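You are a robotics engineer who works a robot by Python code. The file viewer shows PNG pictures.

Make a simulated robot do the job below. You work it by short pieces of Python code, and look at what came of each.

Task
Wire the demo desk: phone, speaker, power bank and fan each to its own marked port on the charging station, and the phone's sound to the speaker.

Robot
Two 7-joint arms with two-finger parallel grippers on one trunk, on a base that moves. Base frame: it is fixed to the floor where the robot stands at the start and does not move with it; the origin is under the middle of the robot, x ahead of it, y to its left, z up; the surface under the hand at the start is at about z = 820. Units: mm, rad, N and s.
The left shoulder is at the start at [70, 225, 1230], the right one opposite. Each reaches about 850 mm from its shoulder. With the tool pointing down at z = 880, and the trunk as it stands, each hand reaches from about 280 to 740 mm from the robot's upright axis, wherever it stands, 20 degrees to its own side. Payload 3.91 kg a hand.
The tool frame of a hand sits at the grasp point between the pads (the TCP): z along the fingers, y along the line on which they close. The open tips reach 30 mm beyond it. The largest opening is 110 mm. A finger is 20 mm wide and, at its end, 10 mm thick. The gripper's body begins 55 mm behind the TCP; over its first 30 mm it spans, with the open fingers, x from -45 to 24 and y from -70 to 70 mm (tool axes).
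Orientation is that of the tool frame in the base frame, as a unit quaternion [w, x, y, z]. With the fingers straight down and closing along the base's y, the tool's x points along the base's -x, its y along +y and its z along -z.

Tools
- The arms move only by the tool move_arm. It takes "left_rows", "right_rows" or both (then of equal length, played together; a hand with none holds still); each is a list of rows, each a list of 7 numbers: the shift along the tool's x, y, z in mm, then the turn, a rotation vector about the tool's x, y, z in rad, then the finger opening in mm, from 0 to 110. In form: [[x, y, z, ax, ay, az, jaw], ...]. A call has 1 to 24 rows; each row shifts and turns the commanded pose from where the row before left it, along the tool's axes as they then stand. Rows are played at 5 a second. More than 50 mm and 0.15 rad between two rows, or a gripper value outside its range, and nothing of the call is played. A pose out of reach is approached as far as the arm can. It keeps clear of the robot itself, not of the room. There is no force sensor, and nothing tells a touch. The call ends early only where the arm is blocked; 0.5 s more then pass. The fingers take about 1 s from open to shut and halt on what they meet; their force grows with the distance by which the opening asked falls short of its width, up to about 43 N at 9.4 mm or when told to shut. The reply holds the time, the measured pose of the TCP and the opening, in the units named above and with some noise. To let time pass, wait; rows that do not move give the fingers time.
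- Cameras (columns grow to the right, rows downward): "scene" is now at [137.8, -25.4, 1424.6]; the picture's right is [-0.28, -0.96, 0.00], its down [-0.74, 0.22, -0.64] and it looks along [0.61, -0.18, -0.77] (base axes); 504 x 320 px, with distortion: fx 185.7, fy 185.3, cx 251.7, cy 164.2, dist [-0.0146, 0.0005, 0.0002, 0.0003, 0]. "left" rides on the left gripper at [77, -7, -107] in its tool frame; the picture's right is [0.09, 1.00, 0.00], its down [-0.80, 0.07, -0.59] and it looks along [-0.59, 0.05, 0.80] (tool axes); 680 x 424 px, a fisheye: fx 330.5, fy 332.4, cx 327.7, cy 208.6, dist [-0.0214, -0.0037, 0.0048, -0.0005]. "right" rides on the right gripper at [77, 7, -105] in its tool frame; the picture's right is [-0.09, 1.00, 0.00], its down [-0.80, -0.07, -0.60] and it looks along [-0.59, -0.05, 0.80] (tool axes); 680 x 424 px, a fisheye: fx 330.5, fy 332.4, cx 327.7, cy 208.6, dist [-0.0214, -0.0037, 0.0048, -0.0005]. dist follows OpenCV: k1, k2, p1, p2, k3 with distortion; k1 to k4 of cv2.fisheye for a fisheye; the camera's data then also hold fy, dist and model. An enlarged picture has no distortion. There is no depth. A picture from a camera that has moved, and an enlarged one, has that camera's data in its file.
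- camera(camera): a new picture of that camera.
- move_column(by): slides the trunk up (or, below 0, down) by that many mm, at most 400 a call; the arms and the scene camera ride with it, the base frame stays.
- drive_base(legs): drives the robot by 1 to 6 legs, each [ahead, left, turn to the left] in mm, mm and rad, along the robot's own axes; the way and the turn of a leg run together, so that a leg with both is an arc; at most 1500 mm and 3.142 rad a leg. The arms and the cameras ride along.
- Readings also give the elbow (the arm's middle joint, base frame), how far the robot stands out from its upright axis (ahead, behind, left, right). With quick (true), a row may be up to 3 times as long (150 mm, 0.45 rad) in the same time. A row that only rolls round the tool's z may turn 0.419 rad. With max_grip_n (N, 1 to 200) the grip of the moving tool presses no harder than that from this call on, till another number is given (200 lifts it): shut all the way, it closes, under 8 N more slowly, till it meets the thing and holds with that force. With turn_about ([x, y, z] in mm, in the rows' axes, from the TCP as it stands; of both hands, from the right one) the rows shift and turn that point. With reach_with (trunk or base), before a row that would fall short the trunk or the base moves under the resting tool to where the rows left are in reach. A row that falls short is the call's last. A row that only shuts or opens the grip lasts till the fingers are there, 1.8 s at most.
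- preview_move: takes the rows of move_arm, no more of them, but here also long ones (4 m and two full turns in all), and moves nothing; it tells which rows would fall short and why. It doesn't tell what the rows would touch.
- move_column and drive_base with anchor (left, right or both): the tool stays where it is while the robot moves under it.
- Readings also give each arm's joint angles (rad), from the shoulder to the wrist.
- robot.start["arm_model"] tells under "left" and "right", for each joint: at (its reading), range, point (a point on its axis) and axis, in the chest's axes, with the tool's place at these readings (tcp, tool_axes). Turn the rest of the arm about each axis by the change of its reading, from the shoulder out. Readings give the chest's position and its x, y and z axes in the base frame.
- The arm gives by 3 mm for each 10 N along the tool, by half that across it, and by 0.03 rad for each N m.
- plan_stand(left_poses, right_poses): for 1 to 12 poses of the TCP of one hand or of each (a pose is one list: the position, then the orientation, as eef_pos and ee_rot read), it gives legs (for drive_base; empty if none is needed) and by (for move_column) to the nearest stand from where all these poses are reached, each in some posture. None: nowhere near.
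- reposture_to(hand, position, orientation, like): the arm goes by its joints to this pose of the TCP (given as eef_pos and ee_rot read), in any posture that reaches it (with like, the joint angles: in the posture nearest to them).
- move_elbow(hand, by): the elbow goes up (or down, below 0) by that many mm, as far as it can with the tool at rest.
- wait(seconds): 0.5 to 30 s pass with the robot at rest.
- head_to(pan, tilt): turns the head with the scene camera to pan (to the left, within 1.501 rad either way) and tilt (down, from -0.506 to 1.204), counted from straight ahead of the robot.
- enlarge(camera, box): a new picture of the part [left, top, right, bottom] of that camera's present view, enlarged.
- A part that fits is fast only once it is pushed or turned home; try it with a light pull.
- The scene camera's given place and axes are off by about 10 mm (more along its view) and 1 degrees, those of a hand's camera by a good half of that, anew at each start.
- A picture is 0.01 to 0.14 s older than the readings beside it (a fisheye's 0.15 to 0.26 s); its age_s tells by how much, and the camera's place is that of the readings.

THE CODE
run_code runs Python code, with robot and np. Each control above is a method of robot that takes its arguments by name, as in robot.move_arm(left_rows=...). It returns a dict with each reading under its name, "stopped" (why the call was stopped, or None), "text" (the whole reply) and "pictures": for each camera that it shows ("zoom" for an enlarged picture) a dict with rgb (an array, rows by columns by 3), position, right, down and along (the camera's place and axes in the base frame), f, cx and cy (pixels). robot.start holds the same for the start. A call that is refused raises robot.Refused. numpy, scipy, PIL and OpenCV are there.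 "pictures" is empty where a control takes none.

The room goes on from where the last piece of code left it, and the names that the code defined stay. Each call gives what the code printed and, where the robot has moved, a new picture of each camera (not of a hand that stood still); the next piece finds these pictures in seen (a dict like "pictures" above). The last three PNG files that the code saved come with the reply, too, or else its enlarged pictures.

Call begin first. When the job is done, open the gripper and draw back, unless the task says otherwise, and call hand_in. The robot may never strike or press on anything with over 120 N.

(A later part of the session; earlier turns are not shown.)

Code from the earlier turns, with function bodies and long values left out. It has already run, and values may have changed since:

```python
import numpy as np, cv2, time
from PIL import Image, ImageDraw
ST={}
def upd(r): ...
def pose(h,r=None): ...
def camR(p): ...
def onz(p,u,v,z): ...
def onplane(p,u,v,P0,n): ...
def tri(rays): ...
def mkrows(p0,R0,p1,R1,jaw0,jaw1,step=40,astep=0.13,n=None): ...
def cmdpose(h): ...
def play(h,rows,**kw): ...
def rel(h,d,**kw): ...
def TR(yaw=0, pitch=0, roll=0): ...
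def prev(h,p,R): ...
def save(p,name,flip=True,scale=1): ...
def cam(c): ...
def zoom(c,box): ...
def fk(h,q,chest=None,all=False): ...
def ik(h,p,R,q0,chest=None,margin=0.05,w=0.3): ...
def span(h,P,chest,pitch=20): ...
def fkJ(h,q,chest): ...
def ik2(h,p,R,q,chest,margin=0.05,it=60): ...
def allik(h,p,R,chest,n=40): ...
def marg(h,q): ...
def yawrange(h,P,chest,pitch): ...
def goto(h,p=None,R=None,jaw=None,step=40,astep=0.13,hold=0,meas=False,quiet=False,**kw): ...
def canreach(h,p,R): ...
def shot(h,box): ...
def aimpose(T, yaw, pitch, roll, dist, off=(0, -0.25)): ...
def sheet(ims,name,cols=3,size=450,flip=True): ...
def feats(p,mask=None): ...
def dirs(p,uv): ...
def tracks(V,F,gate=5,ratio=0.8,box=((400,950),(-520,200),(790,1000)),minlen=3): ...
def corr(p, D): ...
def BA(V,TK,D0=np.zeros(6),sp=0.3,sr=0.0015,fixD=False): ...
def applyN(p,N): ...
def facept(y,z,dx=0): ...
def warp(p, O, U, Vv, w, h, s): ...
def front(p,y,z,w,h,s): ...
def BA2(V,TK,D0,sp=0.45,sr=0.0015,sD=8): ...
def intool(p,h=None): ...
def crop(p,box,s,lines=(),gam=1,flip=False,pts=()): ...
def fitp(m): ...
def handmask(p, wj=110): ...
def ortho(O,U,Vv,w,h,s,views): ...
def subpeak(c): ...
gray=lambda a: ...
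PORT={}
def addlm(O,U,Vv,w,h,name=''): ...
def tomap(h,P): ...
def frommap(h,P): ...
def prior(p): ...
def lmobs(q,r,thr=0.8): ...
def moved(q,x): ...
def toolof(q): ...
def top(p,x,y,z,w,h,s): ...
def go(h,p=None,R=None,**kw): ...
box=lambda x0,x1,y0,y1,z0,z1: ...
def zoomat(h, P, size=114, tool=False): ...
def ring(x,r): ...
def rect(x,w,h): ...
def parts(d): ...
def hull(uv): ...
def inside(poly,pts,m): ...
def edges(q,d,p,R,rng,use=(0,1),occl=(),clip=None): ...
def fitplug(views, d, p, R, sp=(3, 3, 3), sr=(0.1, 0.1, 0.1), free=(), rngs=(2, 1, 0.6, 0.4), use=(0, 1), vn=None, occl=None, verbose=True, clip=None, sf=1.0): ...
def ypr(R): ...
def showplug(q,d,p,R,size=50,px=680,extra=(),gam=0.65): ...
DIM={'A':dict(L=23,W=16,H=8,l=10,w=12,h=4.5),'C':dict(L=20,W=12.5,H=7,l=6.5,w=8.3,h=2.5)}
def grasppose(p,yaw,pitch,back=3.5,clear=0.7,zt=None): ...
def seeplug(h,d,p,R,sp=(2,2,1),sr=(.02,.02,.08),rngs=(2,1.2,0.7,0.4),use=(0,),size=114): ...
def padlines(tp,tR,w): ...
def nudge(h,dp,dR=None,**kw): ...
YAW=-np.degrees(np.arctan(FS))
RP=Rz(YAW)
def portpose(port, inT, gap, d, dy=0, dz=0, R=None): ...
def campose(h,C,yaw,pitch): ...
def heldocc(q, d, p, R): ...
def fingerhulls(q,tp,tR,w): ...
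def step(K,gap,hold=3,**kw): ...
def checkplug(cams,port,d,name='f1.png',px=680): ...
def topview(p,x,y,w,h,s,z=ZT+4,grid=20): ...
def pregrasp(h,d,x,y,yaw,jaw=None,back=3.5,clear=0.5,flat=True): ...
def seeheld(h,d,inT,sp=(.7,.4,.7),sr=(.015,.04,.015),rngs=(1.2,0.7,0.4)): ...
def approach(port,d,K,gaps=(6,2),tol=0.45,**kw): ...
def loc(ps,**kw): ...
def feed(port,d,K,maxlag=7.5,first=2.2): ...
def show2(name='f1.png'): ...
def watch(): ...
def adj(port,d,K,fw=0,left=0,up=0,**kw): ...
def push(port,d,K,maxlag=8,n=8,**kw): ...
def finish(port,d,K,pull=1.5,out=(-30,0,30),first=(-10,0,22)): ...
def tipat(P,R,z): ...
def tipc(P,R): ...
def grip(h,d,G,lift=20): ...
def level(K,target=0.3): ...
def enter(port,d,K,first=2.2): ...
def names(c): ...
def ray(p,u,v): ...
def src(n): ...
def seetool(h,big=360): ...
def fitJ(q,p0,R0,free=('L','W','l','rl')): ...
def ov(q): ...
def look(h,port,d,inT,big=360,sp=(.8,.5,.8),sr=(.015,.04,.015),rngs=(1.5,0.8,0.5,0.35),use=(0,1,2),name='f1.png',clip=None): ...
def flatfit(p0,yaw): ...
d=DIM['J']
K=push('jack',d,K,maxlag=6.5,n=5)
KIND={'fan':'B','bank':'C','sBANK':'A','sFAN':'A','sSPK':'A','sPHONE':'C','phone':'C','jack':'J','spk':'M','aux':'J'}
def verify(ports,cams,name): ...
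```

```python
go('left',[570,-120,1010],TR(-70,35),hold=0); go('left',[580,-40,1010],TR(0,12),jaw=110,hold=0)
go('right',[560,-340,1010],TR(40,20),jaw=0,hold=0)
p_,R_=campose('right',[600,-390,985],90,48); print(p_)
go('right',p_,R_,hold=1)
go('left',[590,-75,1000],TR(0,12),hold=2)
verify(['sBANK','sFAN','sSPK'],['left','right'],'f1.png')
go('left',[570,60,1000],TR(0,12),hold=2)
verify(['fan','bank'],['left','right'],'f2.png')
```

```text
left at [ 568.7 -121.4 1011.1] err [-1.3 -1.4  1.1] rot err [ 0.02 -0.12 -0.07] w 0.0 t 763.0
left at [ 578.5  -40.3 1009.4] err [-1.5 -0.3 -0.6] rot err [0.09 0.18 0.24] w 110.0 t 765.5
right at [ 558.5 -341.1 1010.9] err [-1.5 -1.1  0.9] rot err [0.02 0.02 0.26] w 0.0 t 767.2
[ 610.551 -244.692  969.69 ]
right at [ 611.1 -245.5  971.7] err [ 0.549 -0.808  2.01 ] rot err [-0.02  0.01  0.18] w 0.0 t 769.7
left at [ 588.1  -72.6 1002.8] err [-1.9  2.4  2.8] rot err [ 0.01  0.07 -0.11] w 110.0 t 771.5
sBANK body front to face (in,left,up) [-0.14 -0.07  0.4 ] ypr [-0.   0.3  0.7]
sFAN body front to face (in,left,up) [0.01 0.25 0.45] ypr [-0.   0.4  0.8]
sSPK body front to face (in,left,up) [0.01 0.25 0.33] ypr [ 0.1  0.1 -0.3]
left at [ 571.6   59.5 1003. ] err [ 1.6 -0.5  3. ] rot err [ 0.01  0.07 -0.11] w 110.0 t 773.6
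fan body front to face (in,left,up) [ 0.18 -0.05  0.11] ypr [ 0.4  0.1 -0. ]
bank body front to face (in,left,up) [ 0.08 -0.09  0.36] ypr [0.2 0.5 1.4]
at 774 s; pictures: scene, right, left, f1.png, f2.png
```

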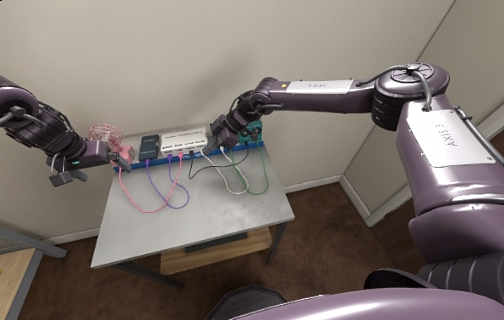

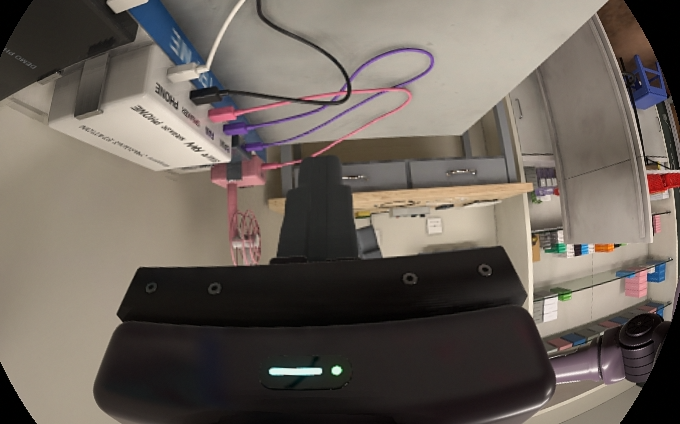

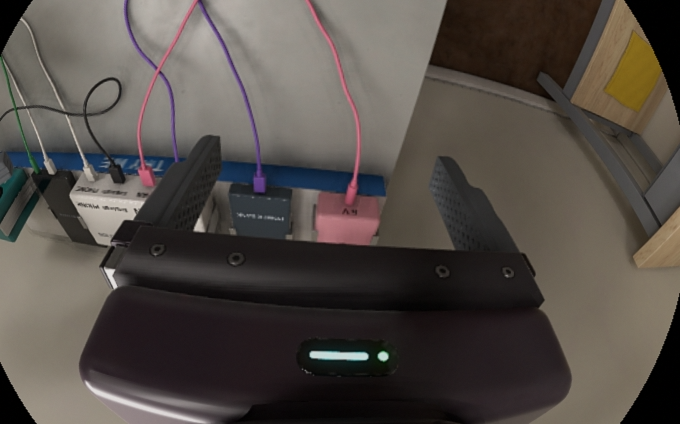

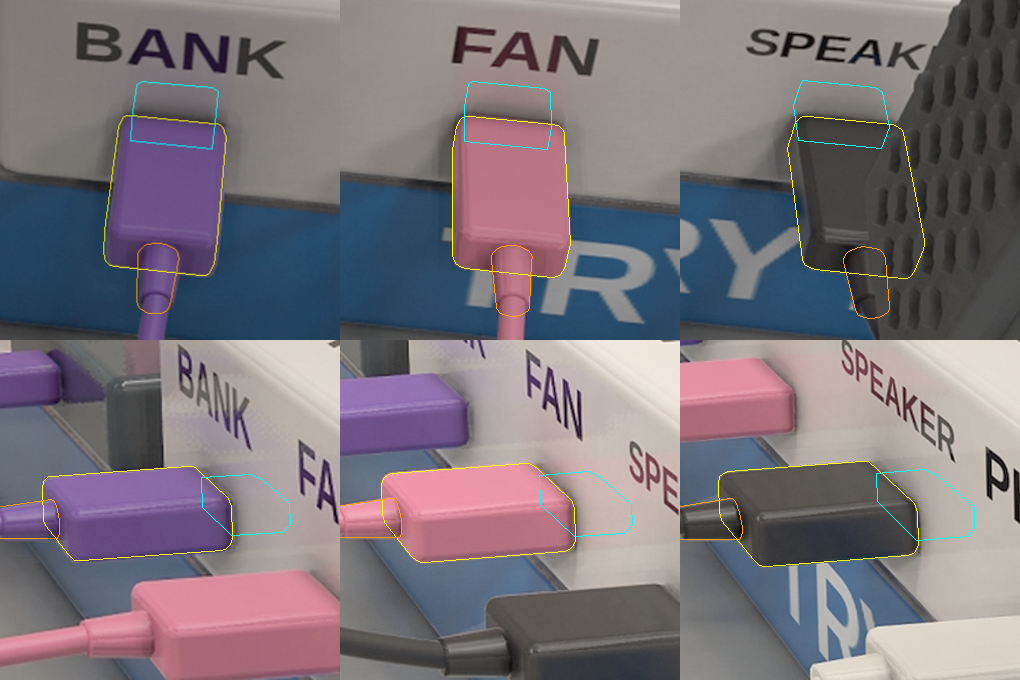

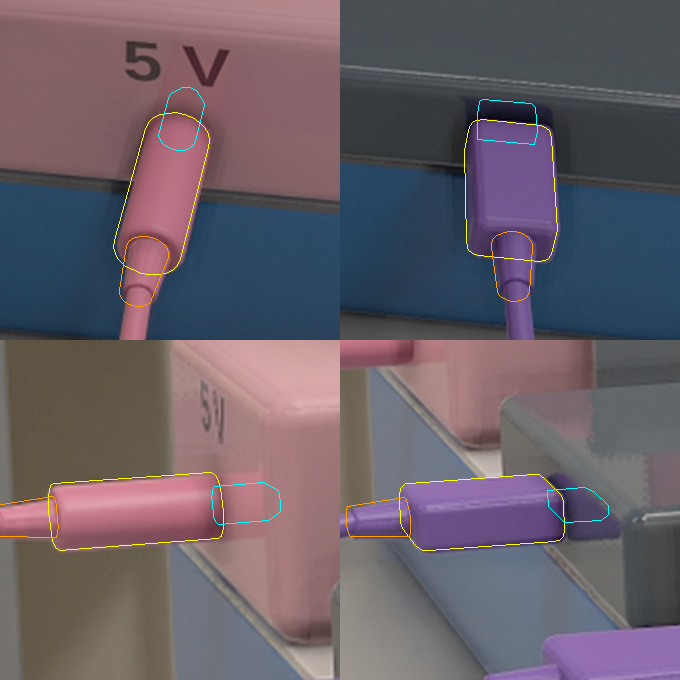

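```python
go('left',[470,130,1060],TR(0,12),jaw=110,hold=0)
go('right',[540,-400,1040],TR(70,35),hold=0)
go('right',[440,-580,1060],TR(40,15),jaw=110,hold=1)
r=robot.wait(seconds=3); upd(r)
z=zoom('scene',[85,105,305,275]); save(z,'f1.png',flip=False,scale=2)
print(ST['left_width'],ST['right_width'],pose('left')[0],pose('right')[0])
```

```text
left at [ 467.6  130.9 1062.1] err [-2.4  0.9  2.1] rot err [ 0.01 -0.06 -0.11] w 110.0 t 775.4
right at [ 541.7 -405.4 1037.5] err [ 1.7 -5.4 -2.5] rot err [0.03 0.06 0.03] w 0.0 t 777.1
right at [ 440.1 -582.  1058.7] err [ 0.1 -2.  -1.3] rot err [ 0.29 -0.07  0.15] w 110.0 t 778.9
110.0 110.0 [ 467.5  130.2 1061.9] [ 440.  -581.9 1058.9]
at 782 s; pictures: scene, right, left, f1.png
```

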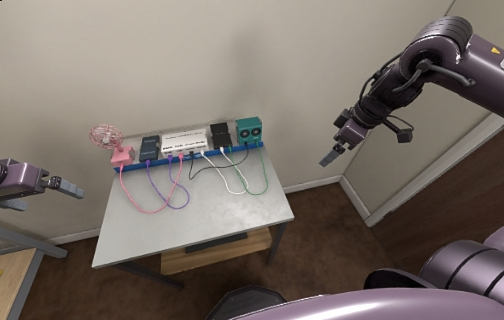

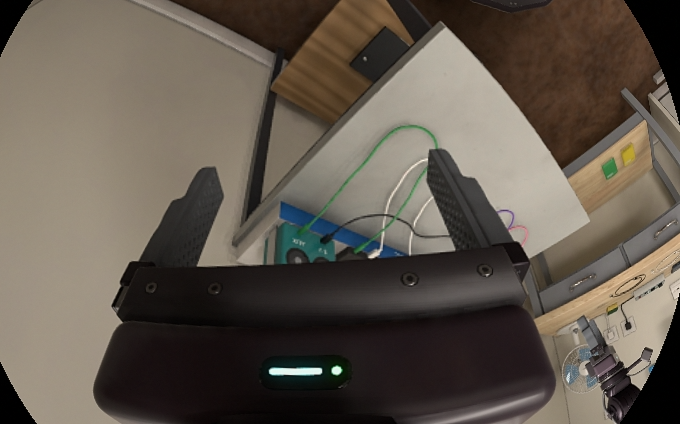

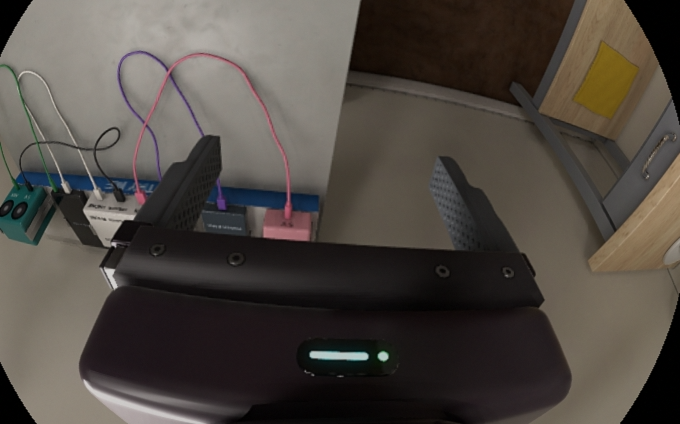

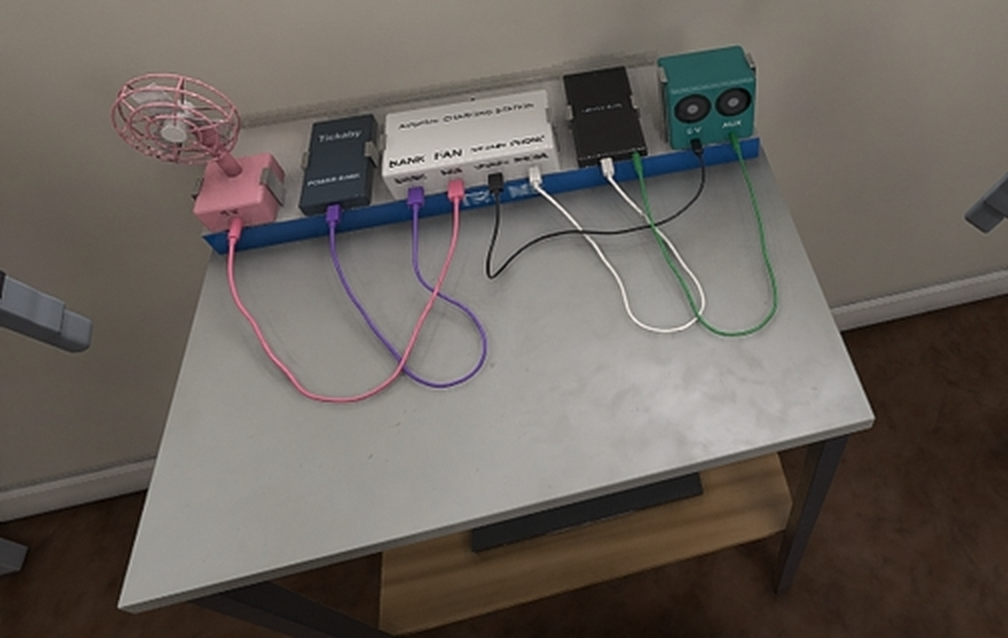

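Request:
hand_in()

```text
Handed in.
```

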